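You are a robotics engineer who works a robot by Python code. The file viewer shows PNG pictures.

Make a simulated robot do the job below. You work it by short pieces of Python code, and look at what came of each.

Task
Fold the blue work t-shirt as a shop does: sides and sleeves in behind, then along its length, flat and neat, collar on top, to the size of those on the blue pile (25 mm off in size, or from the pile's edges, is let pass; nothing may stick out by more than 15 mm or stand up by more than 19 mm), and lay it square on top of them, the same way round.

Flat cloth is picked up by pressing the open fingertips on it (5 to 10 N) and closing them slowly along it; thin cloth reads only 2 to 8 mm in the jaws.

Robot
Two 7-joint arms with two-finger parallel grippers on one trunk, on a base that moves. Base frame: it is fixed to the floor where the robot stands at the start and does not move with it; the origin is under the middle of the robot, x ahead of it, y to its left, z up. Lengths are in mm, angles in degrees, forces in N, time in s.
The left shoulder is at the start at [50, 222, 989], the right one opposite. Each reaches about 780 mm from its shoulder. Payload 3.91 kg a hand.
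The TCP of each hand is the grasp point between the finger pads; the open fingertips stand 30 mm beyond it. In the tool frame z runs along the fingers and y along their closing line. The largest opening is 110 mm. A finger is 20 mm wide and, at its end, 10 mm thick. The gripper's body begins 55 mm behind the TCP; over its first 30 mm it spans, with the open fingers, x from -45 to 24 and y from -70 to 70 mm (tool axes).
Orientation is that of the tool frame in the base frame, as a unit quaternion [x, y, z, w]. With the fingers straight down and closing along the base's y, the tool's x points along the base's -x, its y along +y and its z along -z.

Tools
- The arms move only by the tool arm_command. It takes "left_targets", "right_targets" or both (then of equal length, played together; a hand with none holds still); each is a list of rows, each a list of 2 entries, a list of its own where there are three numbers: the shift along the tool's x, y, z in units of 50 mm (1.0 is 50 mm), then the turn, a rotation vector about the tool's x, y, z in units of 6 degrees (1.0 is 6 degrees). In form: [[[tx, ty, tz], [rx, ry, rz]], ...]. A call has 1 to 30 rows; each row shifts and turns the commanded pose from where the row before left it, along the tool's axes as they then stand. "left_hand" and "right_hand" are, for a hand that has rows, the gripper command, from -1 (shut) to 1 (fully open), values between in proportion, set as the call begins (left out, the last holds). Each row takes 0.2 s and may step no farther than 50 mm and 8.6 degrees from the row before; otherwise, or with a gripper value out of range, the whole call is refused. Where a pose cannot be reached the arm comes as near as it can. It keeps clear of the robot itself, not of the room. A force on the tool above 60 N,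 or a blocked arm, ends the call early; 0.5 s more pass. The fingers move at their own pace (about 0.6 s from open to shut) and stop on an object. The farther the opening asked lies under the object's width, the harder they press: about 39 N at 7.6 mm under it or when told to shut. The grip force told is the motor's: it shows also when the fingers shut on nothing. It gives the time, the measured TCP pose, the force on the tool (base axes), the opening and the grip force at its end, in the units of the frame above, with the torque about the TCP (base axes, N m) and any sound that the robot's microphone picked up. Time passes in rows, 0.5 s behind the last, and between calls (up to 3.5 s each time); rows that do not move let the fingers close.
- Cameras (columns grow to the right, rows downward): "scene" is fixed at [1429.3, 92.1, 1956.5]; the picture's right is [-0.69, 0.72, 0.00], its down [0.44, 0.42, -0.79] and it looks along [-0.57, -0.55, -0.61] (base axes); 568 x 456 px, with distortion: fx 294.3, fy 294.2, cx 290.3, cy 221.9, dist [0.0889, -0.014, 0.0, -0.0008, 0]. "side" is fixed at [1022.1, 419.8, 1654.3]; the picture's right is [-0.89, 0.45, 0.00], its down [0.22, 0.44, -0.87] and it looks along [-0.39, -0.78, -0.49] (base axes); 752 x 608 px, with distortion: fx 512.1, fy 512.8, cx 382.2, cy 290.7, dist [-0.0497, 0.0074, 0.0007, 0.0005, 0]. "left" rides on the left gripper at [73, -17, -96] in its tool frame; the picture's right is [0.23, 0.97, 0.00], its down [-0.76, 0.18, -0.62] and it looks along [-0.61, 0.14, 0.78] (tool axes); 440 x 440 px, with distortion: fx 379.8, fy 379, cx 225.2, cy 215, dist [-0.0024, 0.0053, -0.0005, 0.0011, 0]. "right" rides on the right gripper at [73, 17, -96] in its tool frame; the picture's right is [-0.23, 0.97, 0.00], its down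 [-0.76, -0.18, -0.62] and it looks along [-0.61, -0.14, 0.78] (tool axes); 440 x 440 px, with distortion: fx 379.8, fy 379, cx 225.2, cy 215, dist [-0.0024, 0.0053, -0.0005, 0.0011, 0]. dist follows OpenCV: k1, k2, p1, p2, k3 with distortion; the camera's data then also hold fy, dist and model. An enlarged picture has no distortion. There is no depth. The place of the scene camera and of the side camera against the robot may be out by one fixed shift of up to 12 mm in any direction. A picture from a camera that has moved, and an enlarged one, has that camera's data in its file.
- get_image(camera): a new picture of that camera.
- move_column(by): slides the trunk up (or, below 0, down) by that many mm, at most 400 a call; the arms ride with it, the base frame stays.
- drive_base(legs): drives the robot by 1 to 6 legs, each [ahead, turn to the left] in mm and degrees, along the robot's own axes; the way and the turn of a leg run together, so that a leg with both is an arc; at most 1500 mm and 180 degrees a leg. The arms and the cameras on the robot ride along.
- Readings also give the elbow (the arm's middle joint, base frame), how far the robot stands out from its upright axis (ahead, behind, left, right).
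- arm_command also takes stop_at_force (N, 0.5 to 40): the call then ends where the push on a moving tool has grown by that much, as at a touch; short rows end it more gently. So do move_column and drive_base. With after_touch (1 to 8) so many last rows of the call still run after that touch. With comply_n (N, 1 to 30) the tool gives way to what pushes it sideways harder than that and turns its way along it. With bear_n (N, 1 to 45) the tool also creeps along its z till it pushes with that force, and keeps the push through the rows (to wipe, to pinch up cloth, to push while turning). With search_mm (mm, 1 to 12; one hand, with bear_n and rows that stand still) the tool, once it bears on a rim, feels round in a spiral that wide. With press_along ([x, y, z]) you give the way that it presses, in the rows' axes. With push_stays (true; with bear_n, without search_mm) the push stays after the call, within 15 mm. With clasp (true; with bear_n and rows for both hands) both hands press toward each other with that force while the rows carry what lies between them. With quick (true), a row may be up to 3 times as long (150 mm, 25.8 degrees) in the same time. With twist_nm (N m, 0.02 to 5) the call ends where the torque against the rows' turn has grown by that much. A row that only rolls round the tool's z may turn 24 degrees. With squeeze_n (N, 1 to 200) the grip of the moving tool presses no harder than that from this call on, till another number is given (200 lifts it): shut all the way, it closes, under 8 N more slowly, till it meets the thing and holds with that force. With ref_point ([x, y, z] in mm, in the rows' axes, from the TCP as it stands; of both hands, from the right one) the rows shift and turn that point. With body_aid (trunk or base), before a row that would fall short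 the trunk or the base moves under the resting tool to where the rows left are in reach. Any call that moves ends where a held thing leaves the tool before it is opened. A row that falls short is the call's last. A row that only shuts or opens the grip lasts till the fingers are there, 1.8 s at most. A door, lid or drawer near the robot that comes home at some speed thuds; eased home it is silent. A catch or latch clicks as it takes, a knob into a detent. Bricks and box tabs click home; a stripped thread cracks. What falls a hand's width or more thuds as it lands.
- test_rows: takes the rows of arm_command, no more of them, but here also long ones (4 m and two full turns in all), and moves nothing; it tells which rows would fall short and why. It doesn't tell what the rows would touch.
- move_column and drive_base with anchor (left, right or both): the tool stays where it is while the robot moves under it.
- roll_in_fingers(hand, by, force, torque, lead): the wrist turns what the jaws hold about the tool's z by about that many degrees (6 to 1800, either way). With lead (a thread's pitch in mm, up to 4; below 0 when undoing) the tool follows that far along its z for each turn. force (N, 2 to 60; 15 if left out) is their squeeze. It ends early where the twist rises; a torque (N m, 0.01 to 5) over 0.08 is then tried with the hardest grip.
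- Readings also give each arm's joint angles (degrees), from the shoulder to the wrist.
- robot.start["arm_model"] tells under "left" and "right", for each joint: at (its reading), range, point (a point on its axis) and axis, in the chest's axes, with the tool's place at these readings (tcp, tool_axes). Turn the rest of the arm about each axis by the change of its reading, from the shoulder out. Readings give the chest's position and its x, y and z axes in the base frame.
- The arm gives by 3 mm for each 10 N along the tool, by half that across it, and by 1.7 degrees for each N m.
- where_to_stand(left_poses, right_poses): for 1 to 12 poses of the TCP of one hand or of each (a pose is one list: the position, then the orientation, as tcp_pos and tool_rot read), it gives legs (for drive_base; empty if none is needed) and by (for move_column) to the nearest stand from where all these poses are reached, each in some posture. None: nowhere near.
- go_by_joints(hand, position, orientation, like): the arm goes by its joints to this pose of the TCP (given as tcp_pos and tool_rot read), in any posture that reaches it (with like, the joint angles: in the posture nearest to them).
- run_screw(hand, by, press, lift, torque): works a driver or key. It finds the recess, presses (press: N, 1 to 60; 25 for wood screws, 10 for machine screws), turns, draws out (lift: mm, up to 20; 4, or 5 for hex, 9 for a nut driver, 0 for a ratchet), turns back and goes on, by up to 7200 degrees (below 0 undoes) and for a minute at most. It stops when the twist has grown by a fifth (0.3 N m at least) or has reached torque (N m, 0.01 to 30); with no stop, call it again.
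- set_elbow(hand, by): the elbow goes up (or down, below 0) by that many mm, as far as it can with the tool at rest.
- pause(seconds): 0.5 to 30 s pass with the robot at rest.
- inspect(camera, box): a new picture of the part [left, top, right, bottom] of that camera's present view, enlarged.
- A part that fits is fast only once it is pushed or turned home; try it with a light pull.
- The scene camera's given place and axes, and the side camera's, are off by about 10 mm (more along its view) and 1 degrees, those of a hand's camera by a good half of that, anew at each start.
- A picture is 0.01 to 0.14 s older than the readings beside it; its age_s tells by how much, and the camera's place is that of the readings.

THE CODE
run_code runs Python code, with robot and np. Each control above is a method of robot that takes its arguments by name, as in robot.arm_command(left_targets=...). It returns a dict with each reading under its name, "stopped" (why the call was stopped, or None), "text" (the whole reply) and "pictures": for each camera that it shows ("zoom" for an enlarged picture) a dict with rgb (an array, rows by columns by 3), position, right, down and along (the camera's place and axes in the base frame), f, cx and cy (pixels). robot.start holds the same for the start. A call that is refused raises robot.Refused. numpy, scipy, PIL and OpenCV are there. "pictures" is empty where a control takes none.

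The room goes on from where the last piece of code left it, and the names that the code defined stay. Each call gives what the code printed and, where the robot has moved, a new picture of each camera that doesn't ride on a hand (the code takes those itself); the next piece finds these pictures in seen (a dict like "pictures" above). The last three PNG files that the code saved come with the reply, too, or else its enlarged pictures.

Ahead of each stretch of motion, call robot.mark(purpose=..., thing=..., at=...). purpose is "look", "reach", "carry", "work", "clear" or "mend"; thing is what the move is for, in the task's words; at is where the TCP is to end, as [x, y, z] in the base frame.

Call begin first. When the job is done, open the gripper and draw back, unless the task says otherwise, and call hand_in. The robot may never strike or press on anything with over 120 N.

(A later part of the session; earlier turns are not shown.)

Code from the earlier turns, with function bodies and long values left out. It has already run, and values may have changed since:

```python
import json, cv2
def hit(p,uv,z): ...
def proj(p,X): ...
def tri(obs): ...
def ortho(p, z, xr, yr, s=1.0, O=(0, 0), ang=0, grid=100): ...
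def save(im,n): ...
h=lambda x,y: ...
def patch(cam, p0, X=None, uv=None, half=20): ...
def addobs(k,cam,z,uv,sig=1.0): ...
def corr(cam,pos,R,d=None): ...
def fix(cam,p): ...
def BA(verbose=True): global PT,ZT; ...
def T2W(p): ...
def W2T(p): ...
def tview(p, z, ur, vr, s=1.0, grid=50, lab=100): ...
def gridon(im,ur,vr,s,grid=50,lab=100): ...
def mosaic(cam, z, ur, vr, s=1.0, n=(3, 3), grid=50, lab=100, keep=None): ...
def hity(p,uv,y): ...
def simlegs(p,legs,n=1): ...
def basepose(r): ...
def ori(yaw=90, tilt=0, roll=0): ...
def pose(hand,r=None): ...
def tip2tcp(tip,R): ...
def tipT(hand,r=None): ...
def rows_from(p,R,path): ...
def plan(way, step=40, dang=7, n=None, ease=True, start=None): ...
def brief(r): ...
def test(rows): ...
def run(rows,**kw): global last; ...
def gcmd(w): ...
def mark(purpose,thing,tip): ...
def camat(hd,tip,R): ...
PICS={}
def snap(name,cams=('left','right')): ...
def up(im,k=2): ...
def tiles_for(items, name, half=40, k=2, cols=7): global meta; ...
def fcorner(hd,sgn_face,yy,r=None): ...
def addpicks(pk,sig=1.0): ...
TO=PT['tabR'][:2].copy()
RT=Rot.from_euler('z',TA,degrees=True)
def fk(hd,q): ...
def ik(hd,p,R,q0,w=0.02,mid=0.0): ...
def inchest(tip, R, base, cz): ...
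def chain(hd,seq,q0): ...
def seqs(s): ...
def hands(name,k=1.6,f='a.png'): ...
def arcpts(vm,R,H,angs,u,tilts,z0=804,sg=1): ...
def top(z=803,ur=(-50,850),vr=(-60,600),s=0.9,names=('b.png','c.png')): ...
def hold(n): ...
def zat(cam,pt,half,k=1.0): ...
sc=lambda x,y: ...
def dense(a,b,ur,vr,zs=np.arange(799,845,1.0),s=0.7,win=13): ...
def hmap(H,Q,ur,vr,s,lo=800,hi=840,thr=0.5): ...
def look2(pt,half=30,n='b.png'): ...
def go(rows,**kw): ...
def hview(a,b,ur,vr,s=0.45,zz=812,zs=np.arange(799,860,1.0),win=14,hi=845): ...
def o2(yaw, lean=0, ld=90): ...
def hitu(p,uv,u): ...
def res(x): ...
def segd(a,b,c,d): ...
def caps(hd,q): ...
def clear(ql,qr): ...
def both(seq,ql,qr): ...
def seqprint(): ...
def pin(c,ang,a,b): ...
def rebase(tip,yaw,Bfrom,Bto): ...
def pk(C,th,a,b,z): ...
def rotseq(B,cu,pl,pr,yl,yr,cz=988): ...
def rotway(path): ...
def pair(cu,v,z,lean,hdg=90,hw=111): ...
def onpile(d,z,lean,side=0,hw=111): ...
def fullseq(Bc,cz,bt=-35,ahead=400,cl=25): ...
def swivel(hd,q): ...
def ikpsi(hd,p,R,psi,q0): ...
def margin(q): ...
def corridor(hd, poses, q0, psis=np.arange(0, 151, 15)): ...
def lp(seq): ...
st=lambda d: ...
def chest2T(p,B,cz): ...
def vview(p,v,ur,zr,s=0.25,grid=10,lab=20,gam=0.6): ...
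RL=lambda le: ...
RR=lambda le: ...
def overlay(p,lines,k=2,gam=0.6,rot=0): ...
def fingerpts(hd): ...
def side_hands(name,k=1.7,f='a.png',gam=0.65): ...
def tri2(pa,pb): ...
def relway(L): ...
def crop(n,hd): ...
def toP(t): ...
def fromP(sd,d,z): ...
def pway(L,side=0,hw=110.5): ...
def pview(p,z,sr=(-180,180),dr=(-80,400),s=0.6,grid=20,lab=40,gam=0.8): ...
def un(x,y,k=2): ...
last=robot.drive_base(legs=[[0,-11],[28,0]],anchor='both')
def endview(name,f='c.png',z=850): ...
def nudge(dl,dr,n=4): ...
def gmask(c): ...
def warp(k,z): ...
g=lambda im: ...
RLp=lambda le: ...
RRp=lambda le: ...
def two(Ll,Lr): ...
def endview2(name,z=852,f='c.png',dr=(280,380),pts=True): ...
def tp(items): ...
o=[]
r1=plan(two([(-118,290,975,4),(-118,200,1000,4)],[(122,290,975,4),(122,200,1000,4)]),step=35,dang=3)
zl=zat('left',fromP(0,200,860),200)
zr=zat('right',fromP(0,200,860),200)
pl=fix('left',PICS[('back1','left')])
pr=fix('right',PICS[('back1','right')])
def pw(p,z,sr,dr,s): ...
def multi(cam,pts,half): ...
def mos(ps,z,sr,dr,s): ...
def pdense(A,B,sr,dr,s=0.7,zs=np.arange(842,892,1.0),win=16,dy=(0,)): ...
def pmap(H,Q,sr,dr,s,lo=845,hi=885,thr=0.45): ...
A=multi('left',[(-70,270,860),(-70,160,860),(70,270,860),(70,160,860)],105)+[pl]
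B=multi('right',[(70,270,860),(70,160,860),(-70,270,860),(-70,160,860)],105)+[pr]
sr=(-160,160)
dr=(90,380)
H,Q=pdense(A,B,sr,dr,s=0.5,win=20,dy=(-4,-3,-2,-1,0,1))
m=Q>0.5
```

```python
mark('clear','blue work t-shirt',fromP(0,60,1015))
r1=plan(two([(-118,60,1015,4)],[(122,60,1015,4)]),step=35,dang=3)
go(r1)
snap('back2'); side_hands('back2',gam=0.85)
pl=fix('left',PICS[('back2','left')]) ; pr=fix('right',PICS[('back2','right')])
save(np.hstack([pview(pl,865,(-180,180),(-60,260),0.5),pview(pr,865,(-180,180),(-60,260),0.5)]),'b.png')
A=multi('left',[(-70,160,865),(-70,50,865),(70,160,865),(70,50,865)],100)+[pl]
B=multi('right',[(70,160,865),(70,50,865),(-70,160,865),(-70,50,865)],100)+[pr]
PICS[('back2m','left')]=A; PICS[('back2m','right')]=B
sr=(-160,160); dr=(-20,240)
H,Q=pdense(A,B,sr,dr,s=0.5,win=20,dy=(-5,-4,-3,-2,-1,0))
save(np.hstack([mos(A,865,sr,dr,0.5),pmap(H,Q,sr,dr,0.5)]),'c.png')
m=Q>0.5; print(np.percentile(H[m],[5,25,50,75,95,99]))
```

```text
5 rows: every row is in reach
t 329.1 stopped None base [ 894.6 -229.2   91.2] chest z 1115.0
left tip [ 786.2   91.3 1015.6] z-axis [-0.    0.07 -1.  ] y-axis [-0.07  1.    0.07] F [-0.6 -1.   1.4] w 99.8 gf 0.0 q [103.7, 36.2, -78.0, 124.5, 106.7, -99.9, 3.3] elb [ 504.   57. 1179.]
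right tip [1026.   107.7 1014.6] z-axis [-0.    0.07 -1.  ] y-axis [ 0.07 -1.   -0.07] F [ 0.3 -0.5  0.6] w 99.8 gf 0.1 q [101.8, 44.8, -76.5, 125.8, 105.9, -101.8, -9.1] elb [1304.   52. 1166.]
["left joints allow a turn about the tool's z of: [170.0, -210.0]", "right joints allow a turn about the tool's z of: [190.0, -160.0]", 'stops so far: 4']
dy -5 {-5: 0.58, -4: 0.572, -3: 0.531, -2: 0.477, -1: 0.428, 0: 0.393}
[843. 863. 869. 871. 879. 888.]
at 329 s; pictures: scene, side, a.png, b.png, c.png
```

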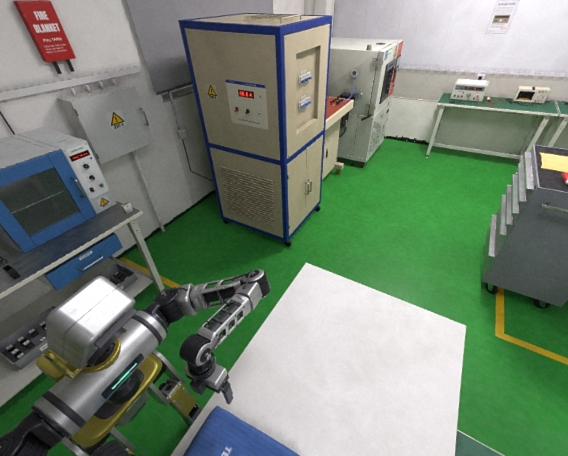

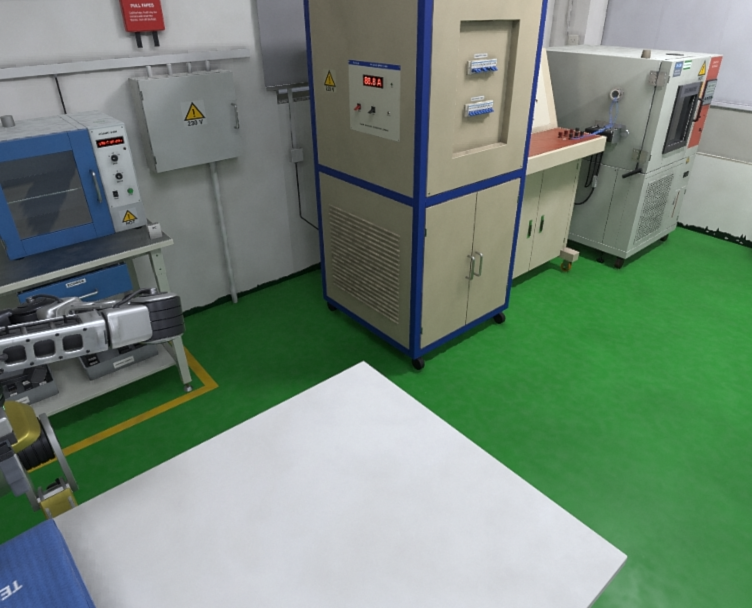

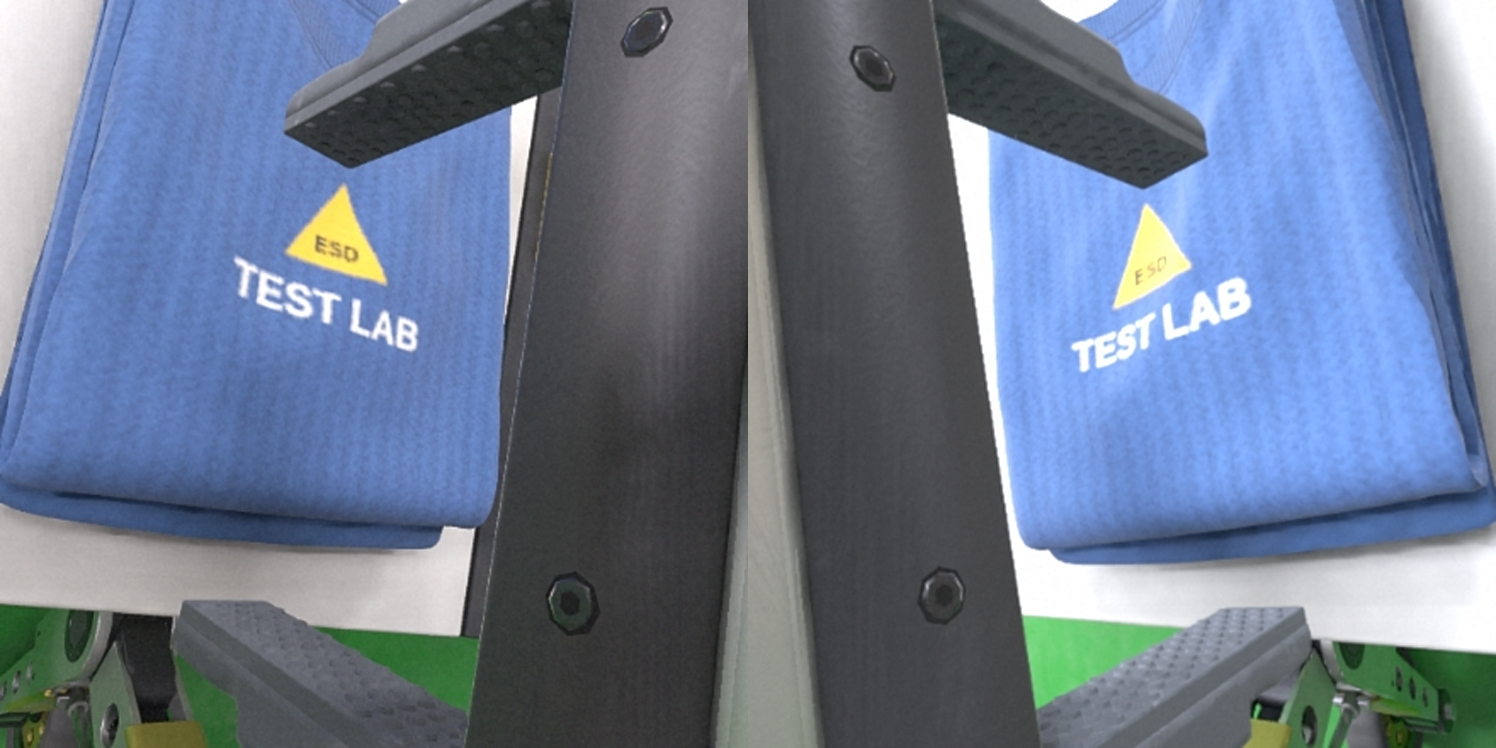

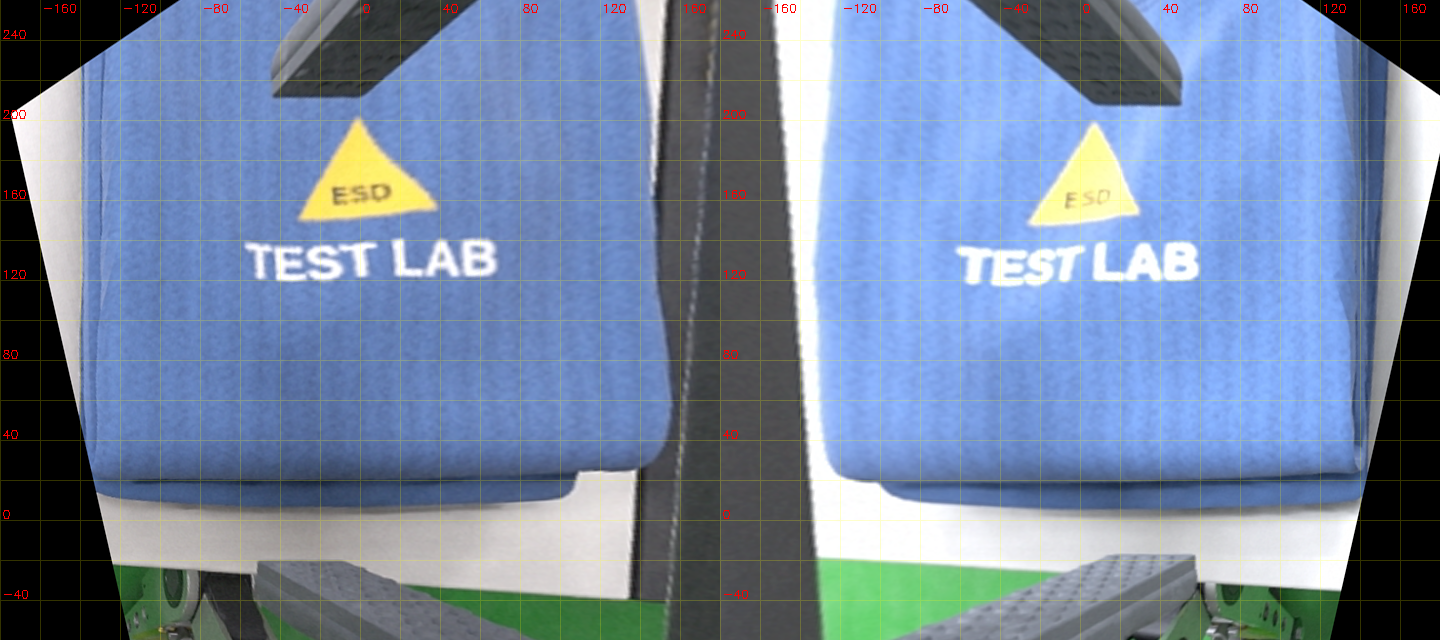

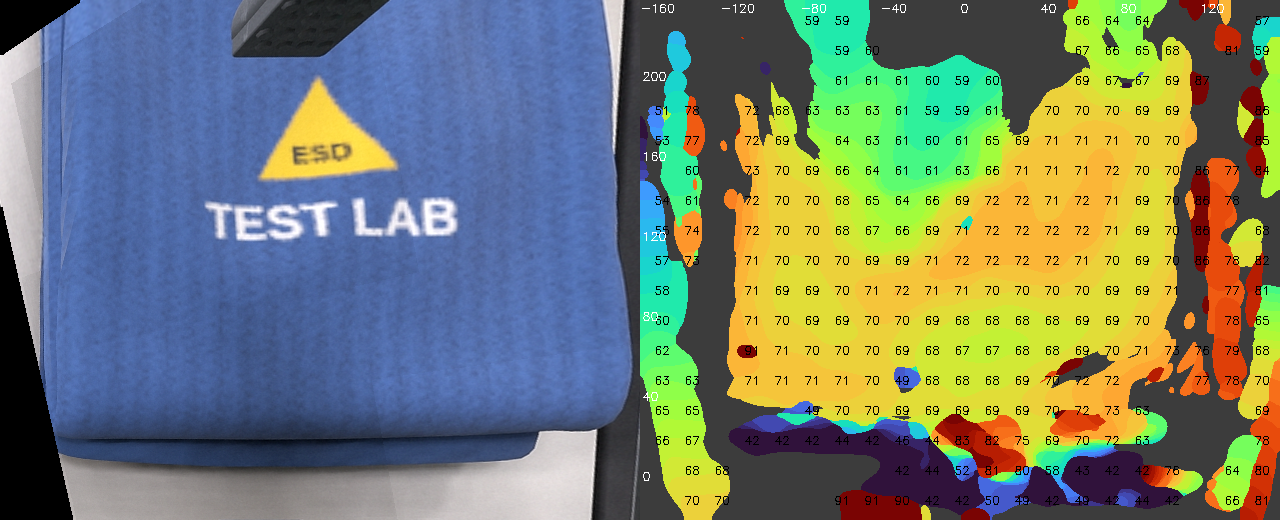

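```python
o=[]
for hd in('left','right'):
    ps=multi(hd,[(-110,15,850),(-40,15,850),(40,15,850),(110,15,850)],55); PICS[('back2n',hd)]=ps
    print(hd,toP(W2T(ps[0]['position'])))
    sr=(-170,170); dr=(-30,70); s=0.23
    im=mos(ps,850,sr,dr,s); im=(255*(im/255.)**0.75).astype('u1'); g_=im.copy()
    for u in range(-170,170,10): cv2.line(g_,(int((u-sr[0])/s),0),(int((u-sr[0])/s),im.shape[0]),(255,255,0),1)
    for v in range(-30,70,10): cv2.line(g_,(0,int((dr[1]-v)/s)),(im.shape[1],int((dr[1]-v)/s)),(255,255,0),1)
    im=cv2.addWeighted(im,.82,g_,.18,0)
    for u in range(-160,170,20): cv2.putText(im,str(u),(int((u-sr[0])/s)+2,12),0,.4,(255,0,0),1)
    for v in range(-20,70,10): cv2.putText(im,str(v),(2,int((dr[1]-v)/s)-2),0,.4,(255,0,0),1)
    o.append(im)
save(np.vstack(o),'a.png')
a=zat('scene',fromP(-90,40,850),38); b=zat('side',fromP(-110,40,850),60)
save(np.hstack([cv2.resize(a['rgb'],(700,700)),cv2.resize(b['rgb'],(700,700))]),'b.png')
```

```text
left [-187.9   35.5 1140.3]
right [ 194.5   33.5 1140.4]
at 329 s; pictures: a.png, b.png
```

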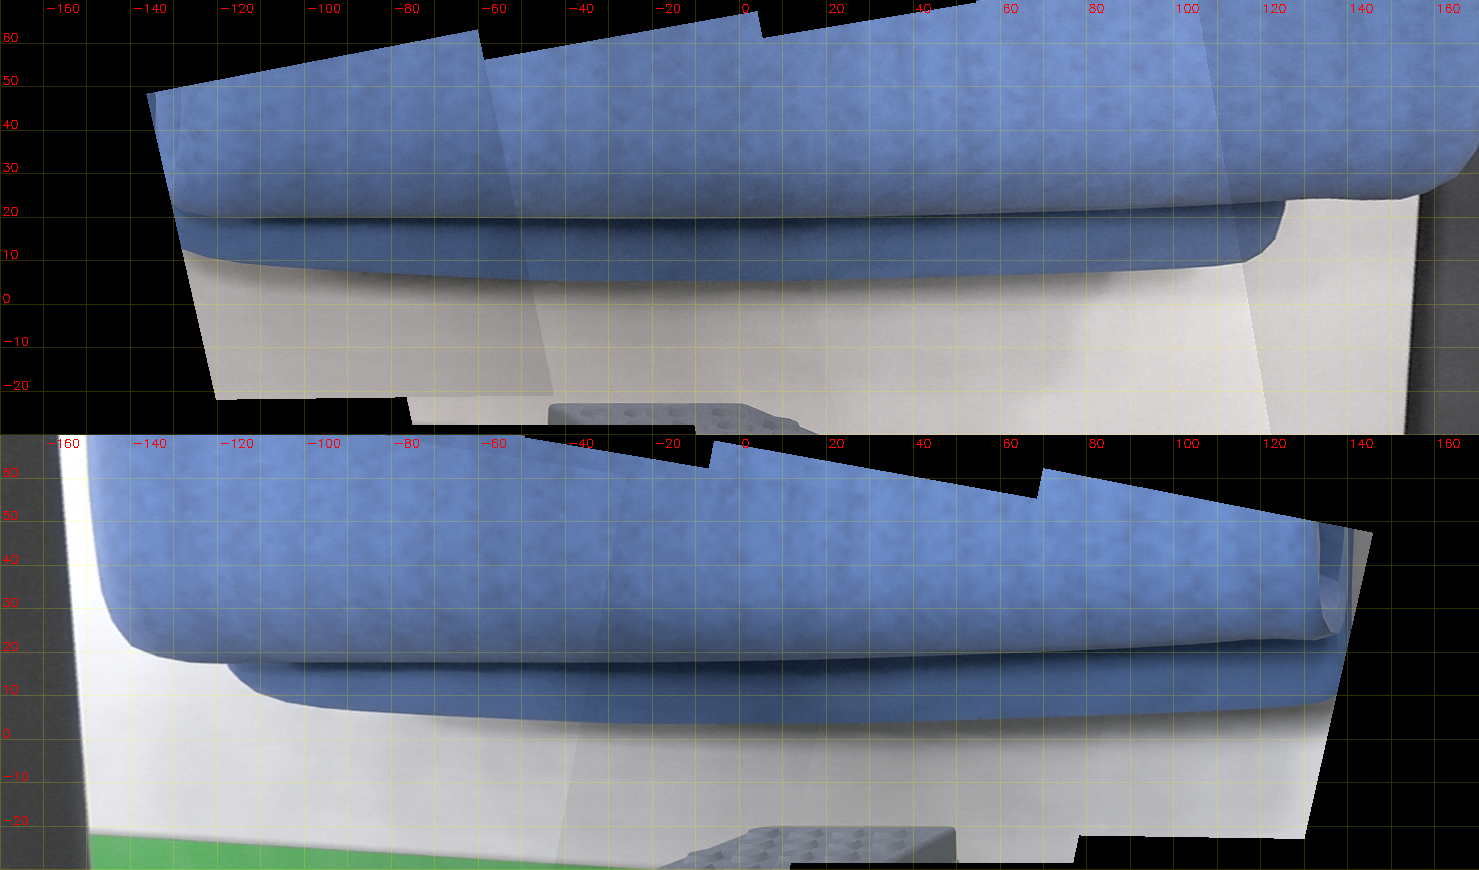

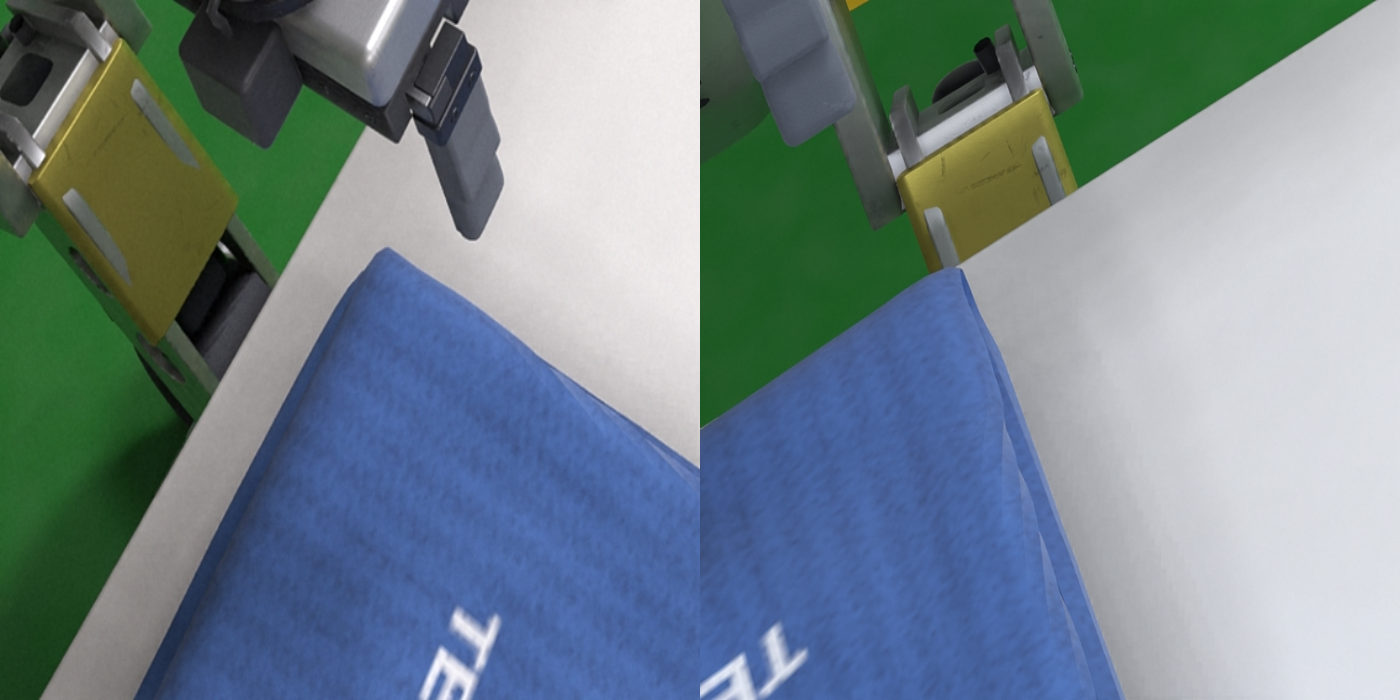

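```python
o=[]
for hd,sg in(('left',-1),('right',1)):
    ps=multi(hd,[(sg*125,40,860),(sg*130,100,860),(sg*130,160,860),(sg*130,220,860),(sg*130,270,860)],48); PICS[('back2s',hd)]=ps
    sr=(-165,-95) if sg<0 else (95,165); dr=(0,300); s=0.2
    im=mos(ps,865,sr,dr,s); im=(255*(im/255.)**0.8).astype('u1'); g_=im.copy()
    for u in range(-170,170,10): cv2.line(g_,(int((u-sr[0])/s),0),(int((u-sr[0])/s),im.shape[0]),(255,255,0),1)
    for v in range(0,300,20): cv2.line(g_,(0,int((dr[1]-v)/s)),(im.shape[1],int((dr[1]-v)/s)),(255,255,0),1)
    im=cv2.addWeighted(im,.88,g_,.12,0); im=np.ascontiguousarray(np.rot90(im,-1))
    for v in range(0,300,20): cv2.putText(im,str(v),(int(v/s)+2,12),0,.4,(255,0,0),1)
    for u in range(int(sr[0])+5,int(sr[1]),10): cv2.putText(im,str(u),(2,int((u-sr[0])/s)-2),0,.4,(255,0,0),1)
    o.append(im)
save(np.vstack(o),'a.png')
```

```text
at 329 s; pictures: a.png
```

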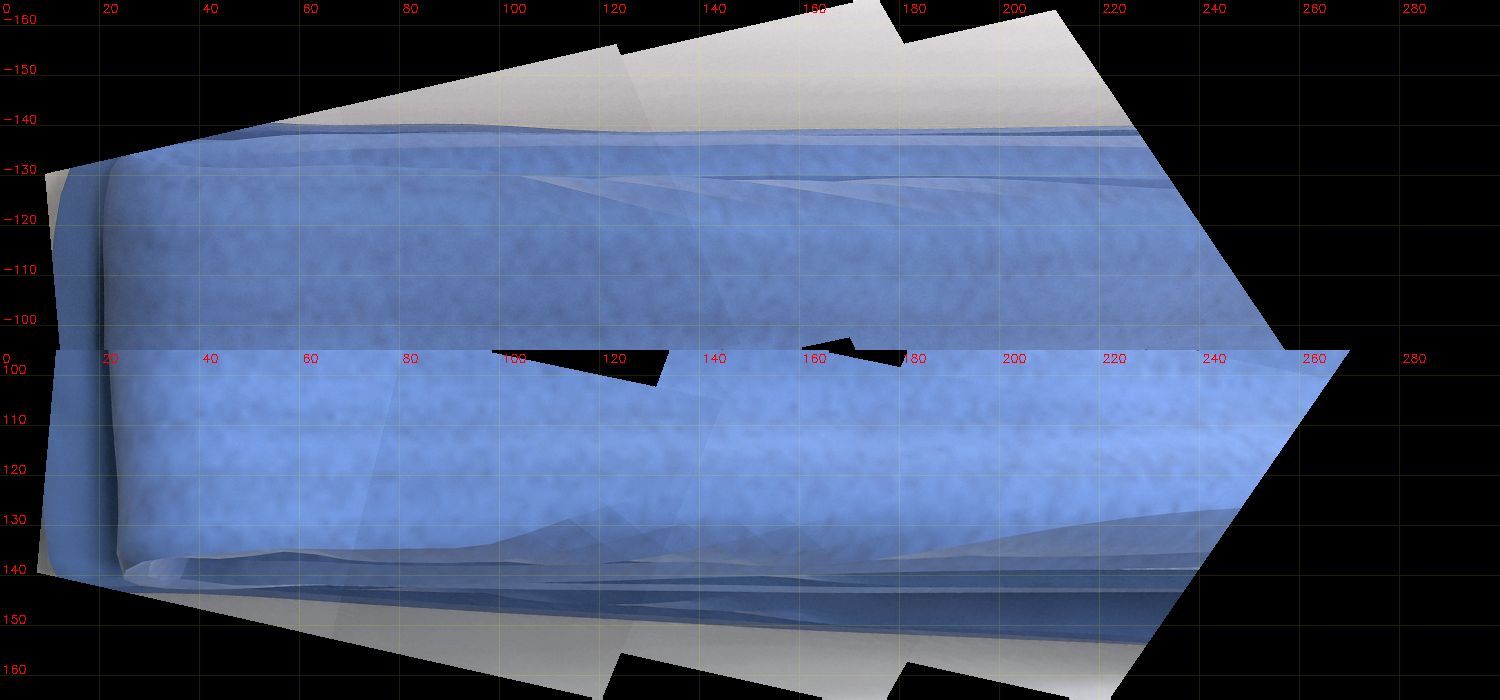

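```python
mark('work','blue work t-shirt',fromP(130,108,862))
r1=plan({'right':[(fromP(128,100,930),RRp(1)),(fromP(130,108,886),RRp(0))]},step=35,dang=3)
go(r1)
F0=np.array(last['right']['force'] if isinstance(last.get('right'),dict) and 'force' in last['right'] else [0,0,0])
rows=[[[0,0,4/50],[0,0,0]]]*8
run({'right':rows},stop_at_force=7)
print(toP(tipT('right')))
snap('pat1'); side_hands('pat1',gam=0.85)
```

```text
5 rows: every row is in reach
t 330.5 stopped None base [ 894.6 -229.3   91.2] chest z 1114.2
left tip [ 786.1   91.  1014.8] z-axis [-0.    0.07 -1.  ] y-axis [-0.07  1.    0.07] F [-1.9 -1.9  1.1] w 99.8 gf 0.1 q [103.7, 36.2, -78.0, 124.4, 106.8, -100.0, 3.2] elb [ 504.   57. 1178.]
right tip [1030.1  155.7  885.9] z-axis [-0.  0. -1.] y-axis [ 0.07 -1.   -0.  ] F [-0.4  0.1 -0.7] w 99.8 gf 0.0 q [87.1, 44.5, -88.3, 117.6, 87.9, -90.4, -19.6] elb [1303.   59. 1103.]
["right joints allow a turn about the tool's z of: [190.0, -150.0]", 'stops so far: 4']
t 332.6 stopped None base [ 894.6 -229.3   91.2] chest z 1114.2
left tip [ 786.    91.  1014.7] z-axis [-0.    0.07 -1.  ] y-axis [-0.07  1.    0.07] F [-1.8 -1.8  1.2] w 99.8 gf 0.1 q [103.7, 36.2, -78.0, 124.4, 106.8, -100.0, 3.2] elb [ 504.   57. 1178.]
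right tip [1029.7  155.9  854.2] z-axis [-0.01  0.   -1.  ] y-axis [ 0.07 -1.   -0.  ] F [ 0.3 -0.3  2.1] w 99.8 gf 0.1 q [83.4, 44.4, -90.4, 117.1, 83.3, -87.3, -19.8] elb [1302.   58. 1088.]
["right joints allow a turn about the tool's z of: [190.0, -150.0]", 'stops so far: 4']
[129.5 108.1 854.2]
at 333 s; pictures: scene, side, a.png
```

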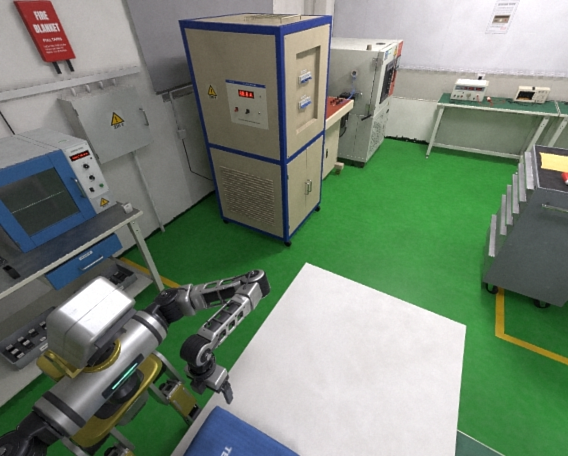

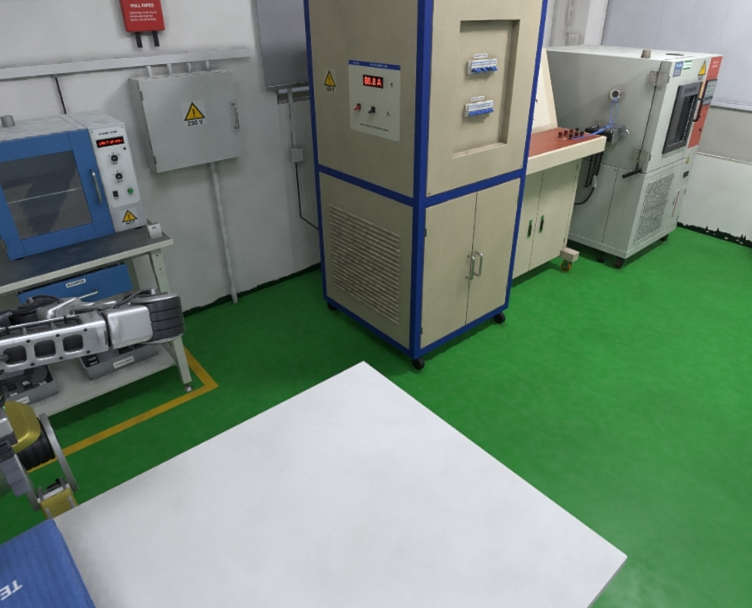

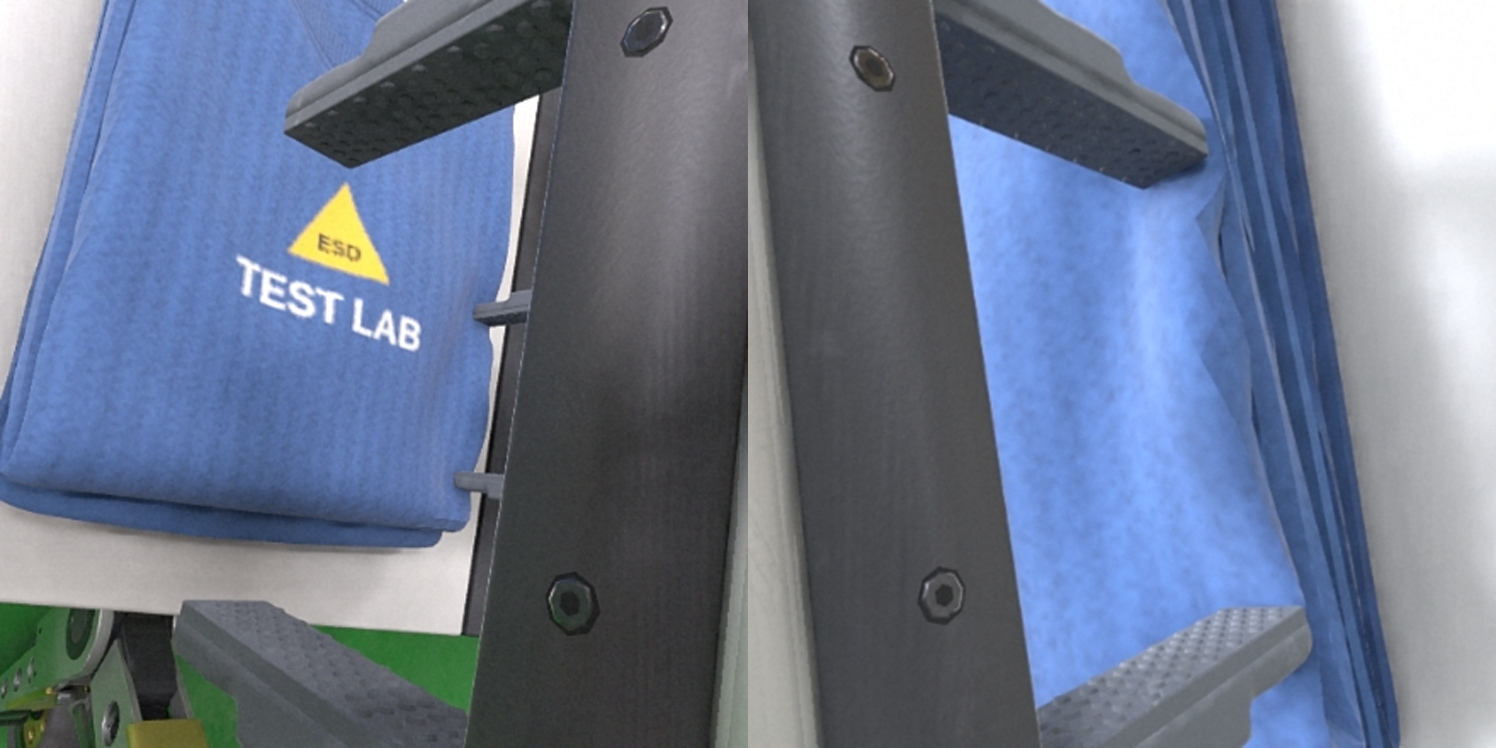

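```python
run({'right':hold(5)},bear_n=7)
print(toP(tipT('right')))
mark('clear','blue work t-shirt',fromP(124,90,1000))
r1=plan({'right':[(fromP(129.5,108,890),RRp(0)),(fromP(124,90,1000),RRp(3))]},step=30,dang=3)
go(r1)
snap('pat2'); side_hands('pat2',gam=0.85)
pl2=fix('left',PICS[('pat2','left')]); pl0=fix('left',PICS[('back2','left')])
ps=multi('left',[(130,50,870),(130,150,870),(130,230,870)],45); PICS[('pat2s','left')]=ps
def sil(ps,z=865,dr=(20,260)):
    sr=(110,175); s=0.25; im=mos(ps,z,sr,dr,s).astype(int); blue=(im[...,2]-im[...,0])>45; out={}
    for d in range(dr[0]+10,dr[1],15):
        row=blue[int((dr[1]-d)/s)]; k=np.argmin(row); out[d]=round(sr[0]+k*s,1)
    return out
print(sil(PICS[('back2m','left')])); print(sil(ps+[pl2]))
save(np.hstack([pview(pl0,865,(40,180),(-10,260),0.35,10,20),pview(pl2,865,(40,180),(-10,260),0.35,10,20)]),'b.png')
```

```text
t 334.0 stopped None base [ 894.6 -229.3   91.2] chest z 1114.2
left tip [ 786.    90.8 1014.7] z-axis [-0.    0.07 -1.  ] y-axis [-0.07  1.    0.07] F [-1.8 -1.8  1.3] w 99.8 gf 0.0 q [103.7, 36.2, -78.0, 124.4, 106.8, -100.0, 3.2] elb [ 504.   57. 1178.]
right tip [1029.3  156.2  850.1] z-axis [-0.  0. -1.] y-axis [ 0.07 -1.   -0.  ] F [ 0.1 -0.5  5.3] w 99.8 gf 0.0 q [83.0, 44.0, -90.7, 116.5, 83.1, -87.2, -20.1] elb [1301.   59. 1086.]
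["right joints allow a turn about the tool's z of: [190.0, -150.0]", 'stops so far: 4']
[129.1 108.5 850.1]
6 rows: every row is in reach
t 335.6 stopped None base [ 894.6 -229.3   91.2] chest z 1113.3
left tip [ 786.    90.9 1014.5] z-axis [-0.    0.07 -1.  ] y-axis [-0.07  1.    0.07] F [-1.4 -1.3  0.8] w 99.8 gf 0.1 q [103.8, 36.1, -77.9, 124.3, 107.0, -100.0, 3.2] elb [ 504.   57. 1177.]
right tip [1025.4  136.8  998.7] z-axis [-0.    0.05 -1.  ] y-axis [ 0.06 -1.   -0.05] F [-0.7  1.2  0.2] w 99.8 gf 0.1 q [99.8, 43.6, -79.1, 120.0, 102.3, -100.8, -14.3] elb [1299.   57. 1156.]
["right joints allow a turn about the tool's z of: [190.0, -160.0]", 'stops so far: 4']
{30: np.float64(145.0), 45: np.float64(153.8), 60: np.float64(155.8), 75: np.float64(154.5), 90: np.float64(153.0), 105: np.float64(150.5), 120: np.float64(148.0), 135: np.float64(148.0), 150: np.float64(147.8), 165: np.float64(146.0), 180: np.float64(145.5), 195: np.float64(145.8), 210: np.float64(145.0), 225: np.float64(143.0), 240: np.float64(141.0), 255: np.float64(138.8)}
{30: np.float64(139.0), 45: np.float64(144.0), 60: np.float64(145.2), 75: np.float64(147.0), 90: np.float64(148.2), 105: np.float64(147.2), 120: np.float64(145.5), 135: np.float64(146.2), 150: np.float64(145.0), 165: np.float64(143.5), 180: np.float64(144.5), 195: np.float64(145.8), 210: np.float64(146.0), 225: np.float64(144.2), 240: np.float64(142.8), 255: np.float64(140.8)}
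at 336 s; pictures: scene, side, a.png, b.png
```

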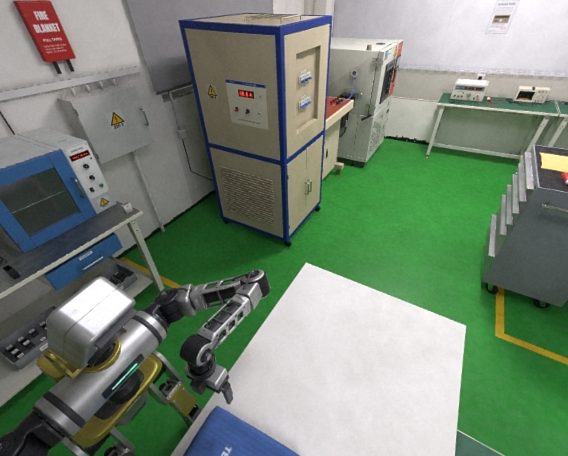

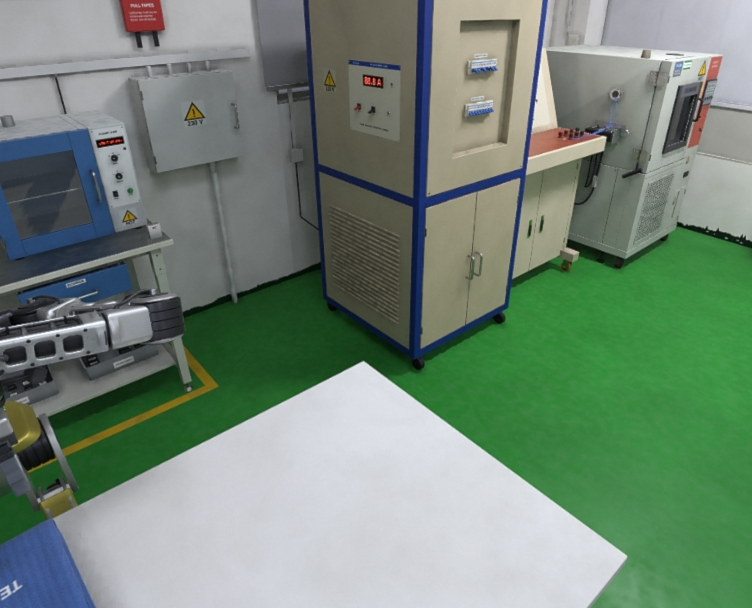

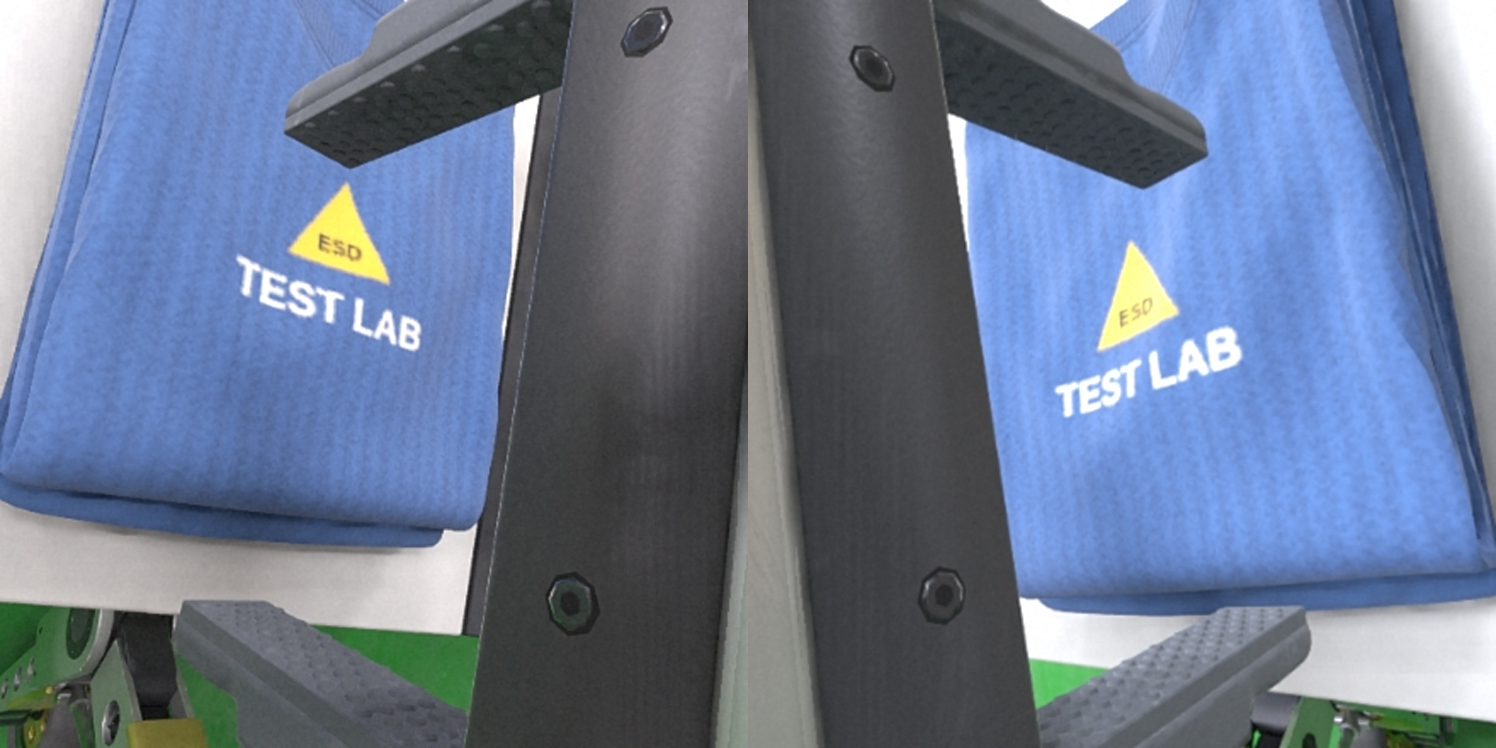

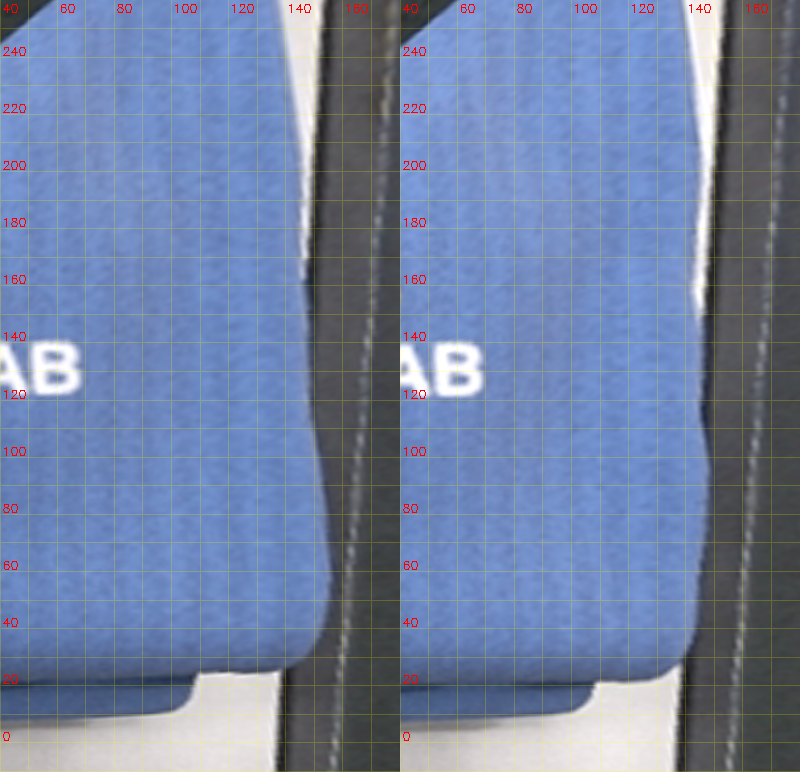

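```python
A=multi('left',[(-70,160,865),(-70,50,865),(70,160,865),(70,50,865)],100)+[pl2]
pr2=fix('right',PICS[('pat2','right')])
B=multi('right',[(70,180,865),(70,70,865),(-70,180,865),(-70,70,865)],100)+[pr2]
PICS[('pat2m','left')]=A; PICS[('pat2m','right')]=B
sr=(-160,160); dr=(0,260)
H,Q=pdense(A,B,sr,dr,s=0.5,win=20,dy=(-6,-5,-4,-3,-2))
save(np.hstack([mos(B,865,sr,dr,0.5),pmap(H,Q,sr,dr,0.5)]),'c.png')
def sideimg(name,hd,sg,ds,dr=(0,300)):
    ps=multi(hd,[(sg*130,d,860) for d in ds],48); PICS[(name,hd)]=ps
    sr=(-165,-95) if sg<0 else (95,165); s=0.2
    im=mos(ps,865,sr,dr,s); im=(255*(im/255.)**0.8).astype('u1'); g_=im.copy()
    for u in range(-170,170,10): cv2.line(g_,(int((u-sr[0])/s),0),(int((u-sr[0])/s),im.shape[0]),(255,255,0),1)
    for v in range(dr[0],dr[1],20): cv2.line(g_,(0,int((dr[1]-v)/s)),(im.shape[1],int((dr[1]-v)/s)),(255,255,0),1)
    im=cv2.addWeighted(im,.88,g_,.12,0); im=np.ascontiguousarray(np.rot90(im,-1))
    for v in range(dr[0],dr[1],20): cv2.putText(im,str(v),(int((v-dr[0])/s)+2,12),0,.4,(255,0,0),1)
    for u in range(int(sr[0])+5,int(sr[1]),10): cv2.putText(im,str(u),(2,int((u-sr[0])/s)-2),0,.4,(255,0,0),1)
    return im
save(sideimg('pat2side','right',1,(50,110,170,230,280)),'a.png')
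```

```text
dy -4 {-6: 0.446, -5: 0.491, -4: 0.521, -3: 0.519, -2: 0.492}
at 336 s; pictures: c.png, a.png
```

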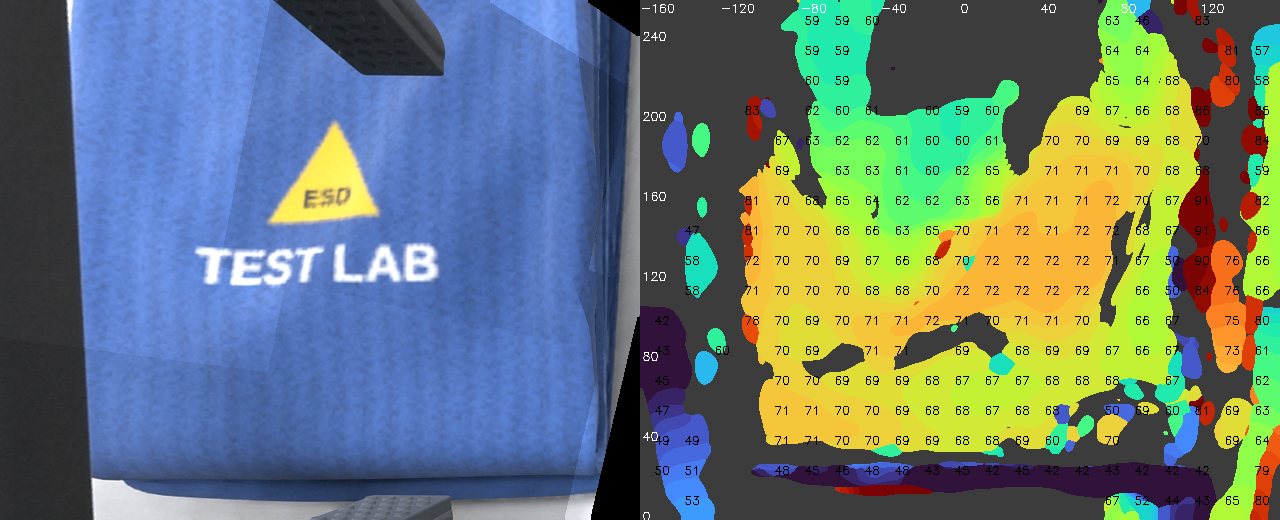

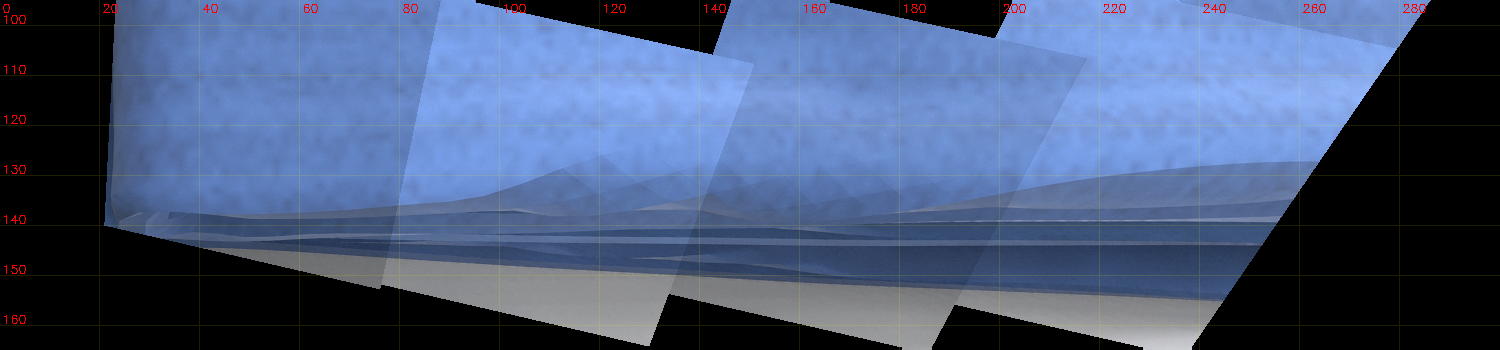

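```python
def pat(L,R,zt=851):
    r1=plan(two([(L[0],L[1],890,0)],[(R[0],R[1],890,0)]),step=35,dang=3) 
    return r1
def chainrows(segs):
    rows={'left':[],'right':[]}; start=None
    for way,kw,nh in segs:
        r=plan(way,start=start,**kw)
        for h_ in rows: rows[h_]+=r[h_]+hold(nh)
        start={h_:(tip2tcp(np.array(way[h_][-1][0],float),way[h_][-1][1]),way[h_][-1][1]) for h_ in way}
    return rows
mark('work','blue work t-shirt',fromP(127,225,851))
L1,R1,L2,R2=(-122,100),(128,165),(-121,160),(127,222)
segs=[(two([(*L1,915,0),(*L1,884,0)],[(*R1,915,0),(*R1,884,0)]),dict(step=32,dang=3,ease=False),0),
      (two([(*L1,851,0)],[(*R1,851,0)]),dict(n=3,ease=False),2),
      (two([(*L1,885,0),(-121.5,130,897,0),(*L2,884,0)],[(*R1,885,0),(127.5,193,897,0),(*R2,884,0)]),dict(step=22,ease=False),0),
      (two([(*L2,851,0)],[(*R2,851,0)]),dict(n=3,ease=False),2),
      (two([(*L2,890,0),(-118,170,1000,4)],[(*R2,890,0),(122,170,1000,4)]),dict(step=32,dang=3,ease=False),0)]
rows=chainrows(segs); print(len(rows['left']))
go(rows)
print(toP(tipT('left')), toP(tipT('right')))
snap('pat3'); side_hands('pat3',gam=0.85)
pl3=fix('left',PICS[('pat3','left')]); pr3=fix('right',PICS[('pat3','right')])
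save(np.hstack([pview(pl3,865,(-180,180),(0,400),0.5),pview(pr3,865,(-180,180),(0,400),0.5)]),'b.png')
```

```text
26
26 rows: every row is in reach
t 341.2 stopped None base [ 894.6 -229.3   91.2] chest z 1114.6
left tip [ 778.2  200.1 1001.7] z-axis [-0.    0.07 -1.  ] y-axis [-0.06  1.    0.07] F [ 1.4 -2.6  0.3] w 99.8 gf 0.2 q [99.7, 32.5, -81.8, 102.6, 97.0, -100.0, -16.8] elb [ 520.   70. 1161.]
right tip [1018.4  216.8 1000.6] z-axis [-0.    0.07 -1.  ] y-axis [ 0.07 -0.99 -0.07] F [-1.2 -0.4  0. ] w 99.8 gf 0.1 q [98.5, 37.1, -80.8, 102.3, 95.9, -100.8, -26.6] elb [1272.   78. 1155.]
["left joints allow a turn about the tool's z of: [150.0, -190.0]", "right joints allow a turn about the tool's z of: [200.0, -140.0]", 'stops so far: 4']
[-118.2  169.7 1001.7] [ 122.5  169.7 1000.6]
at 341 s; pictures: scene, side, a.png, b.png
```

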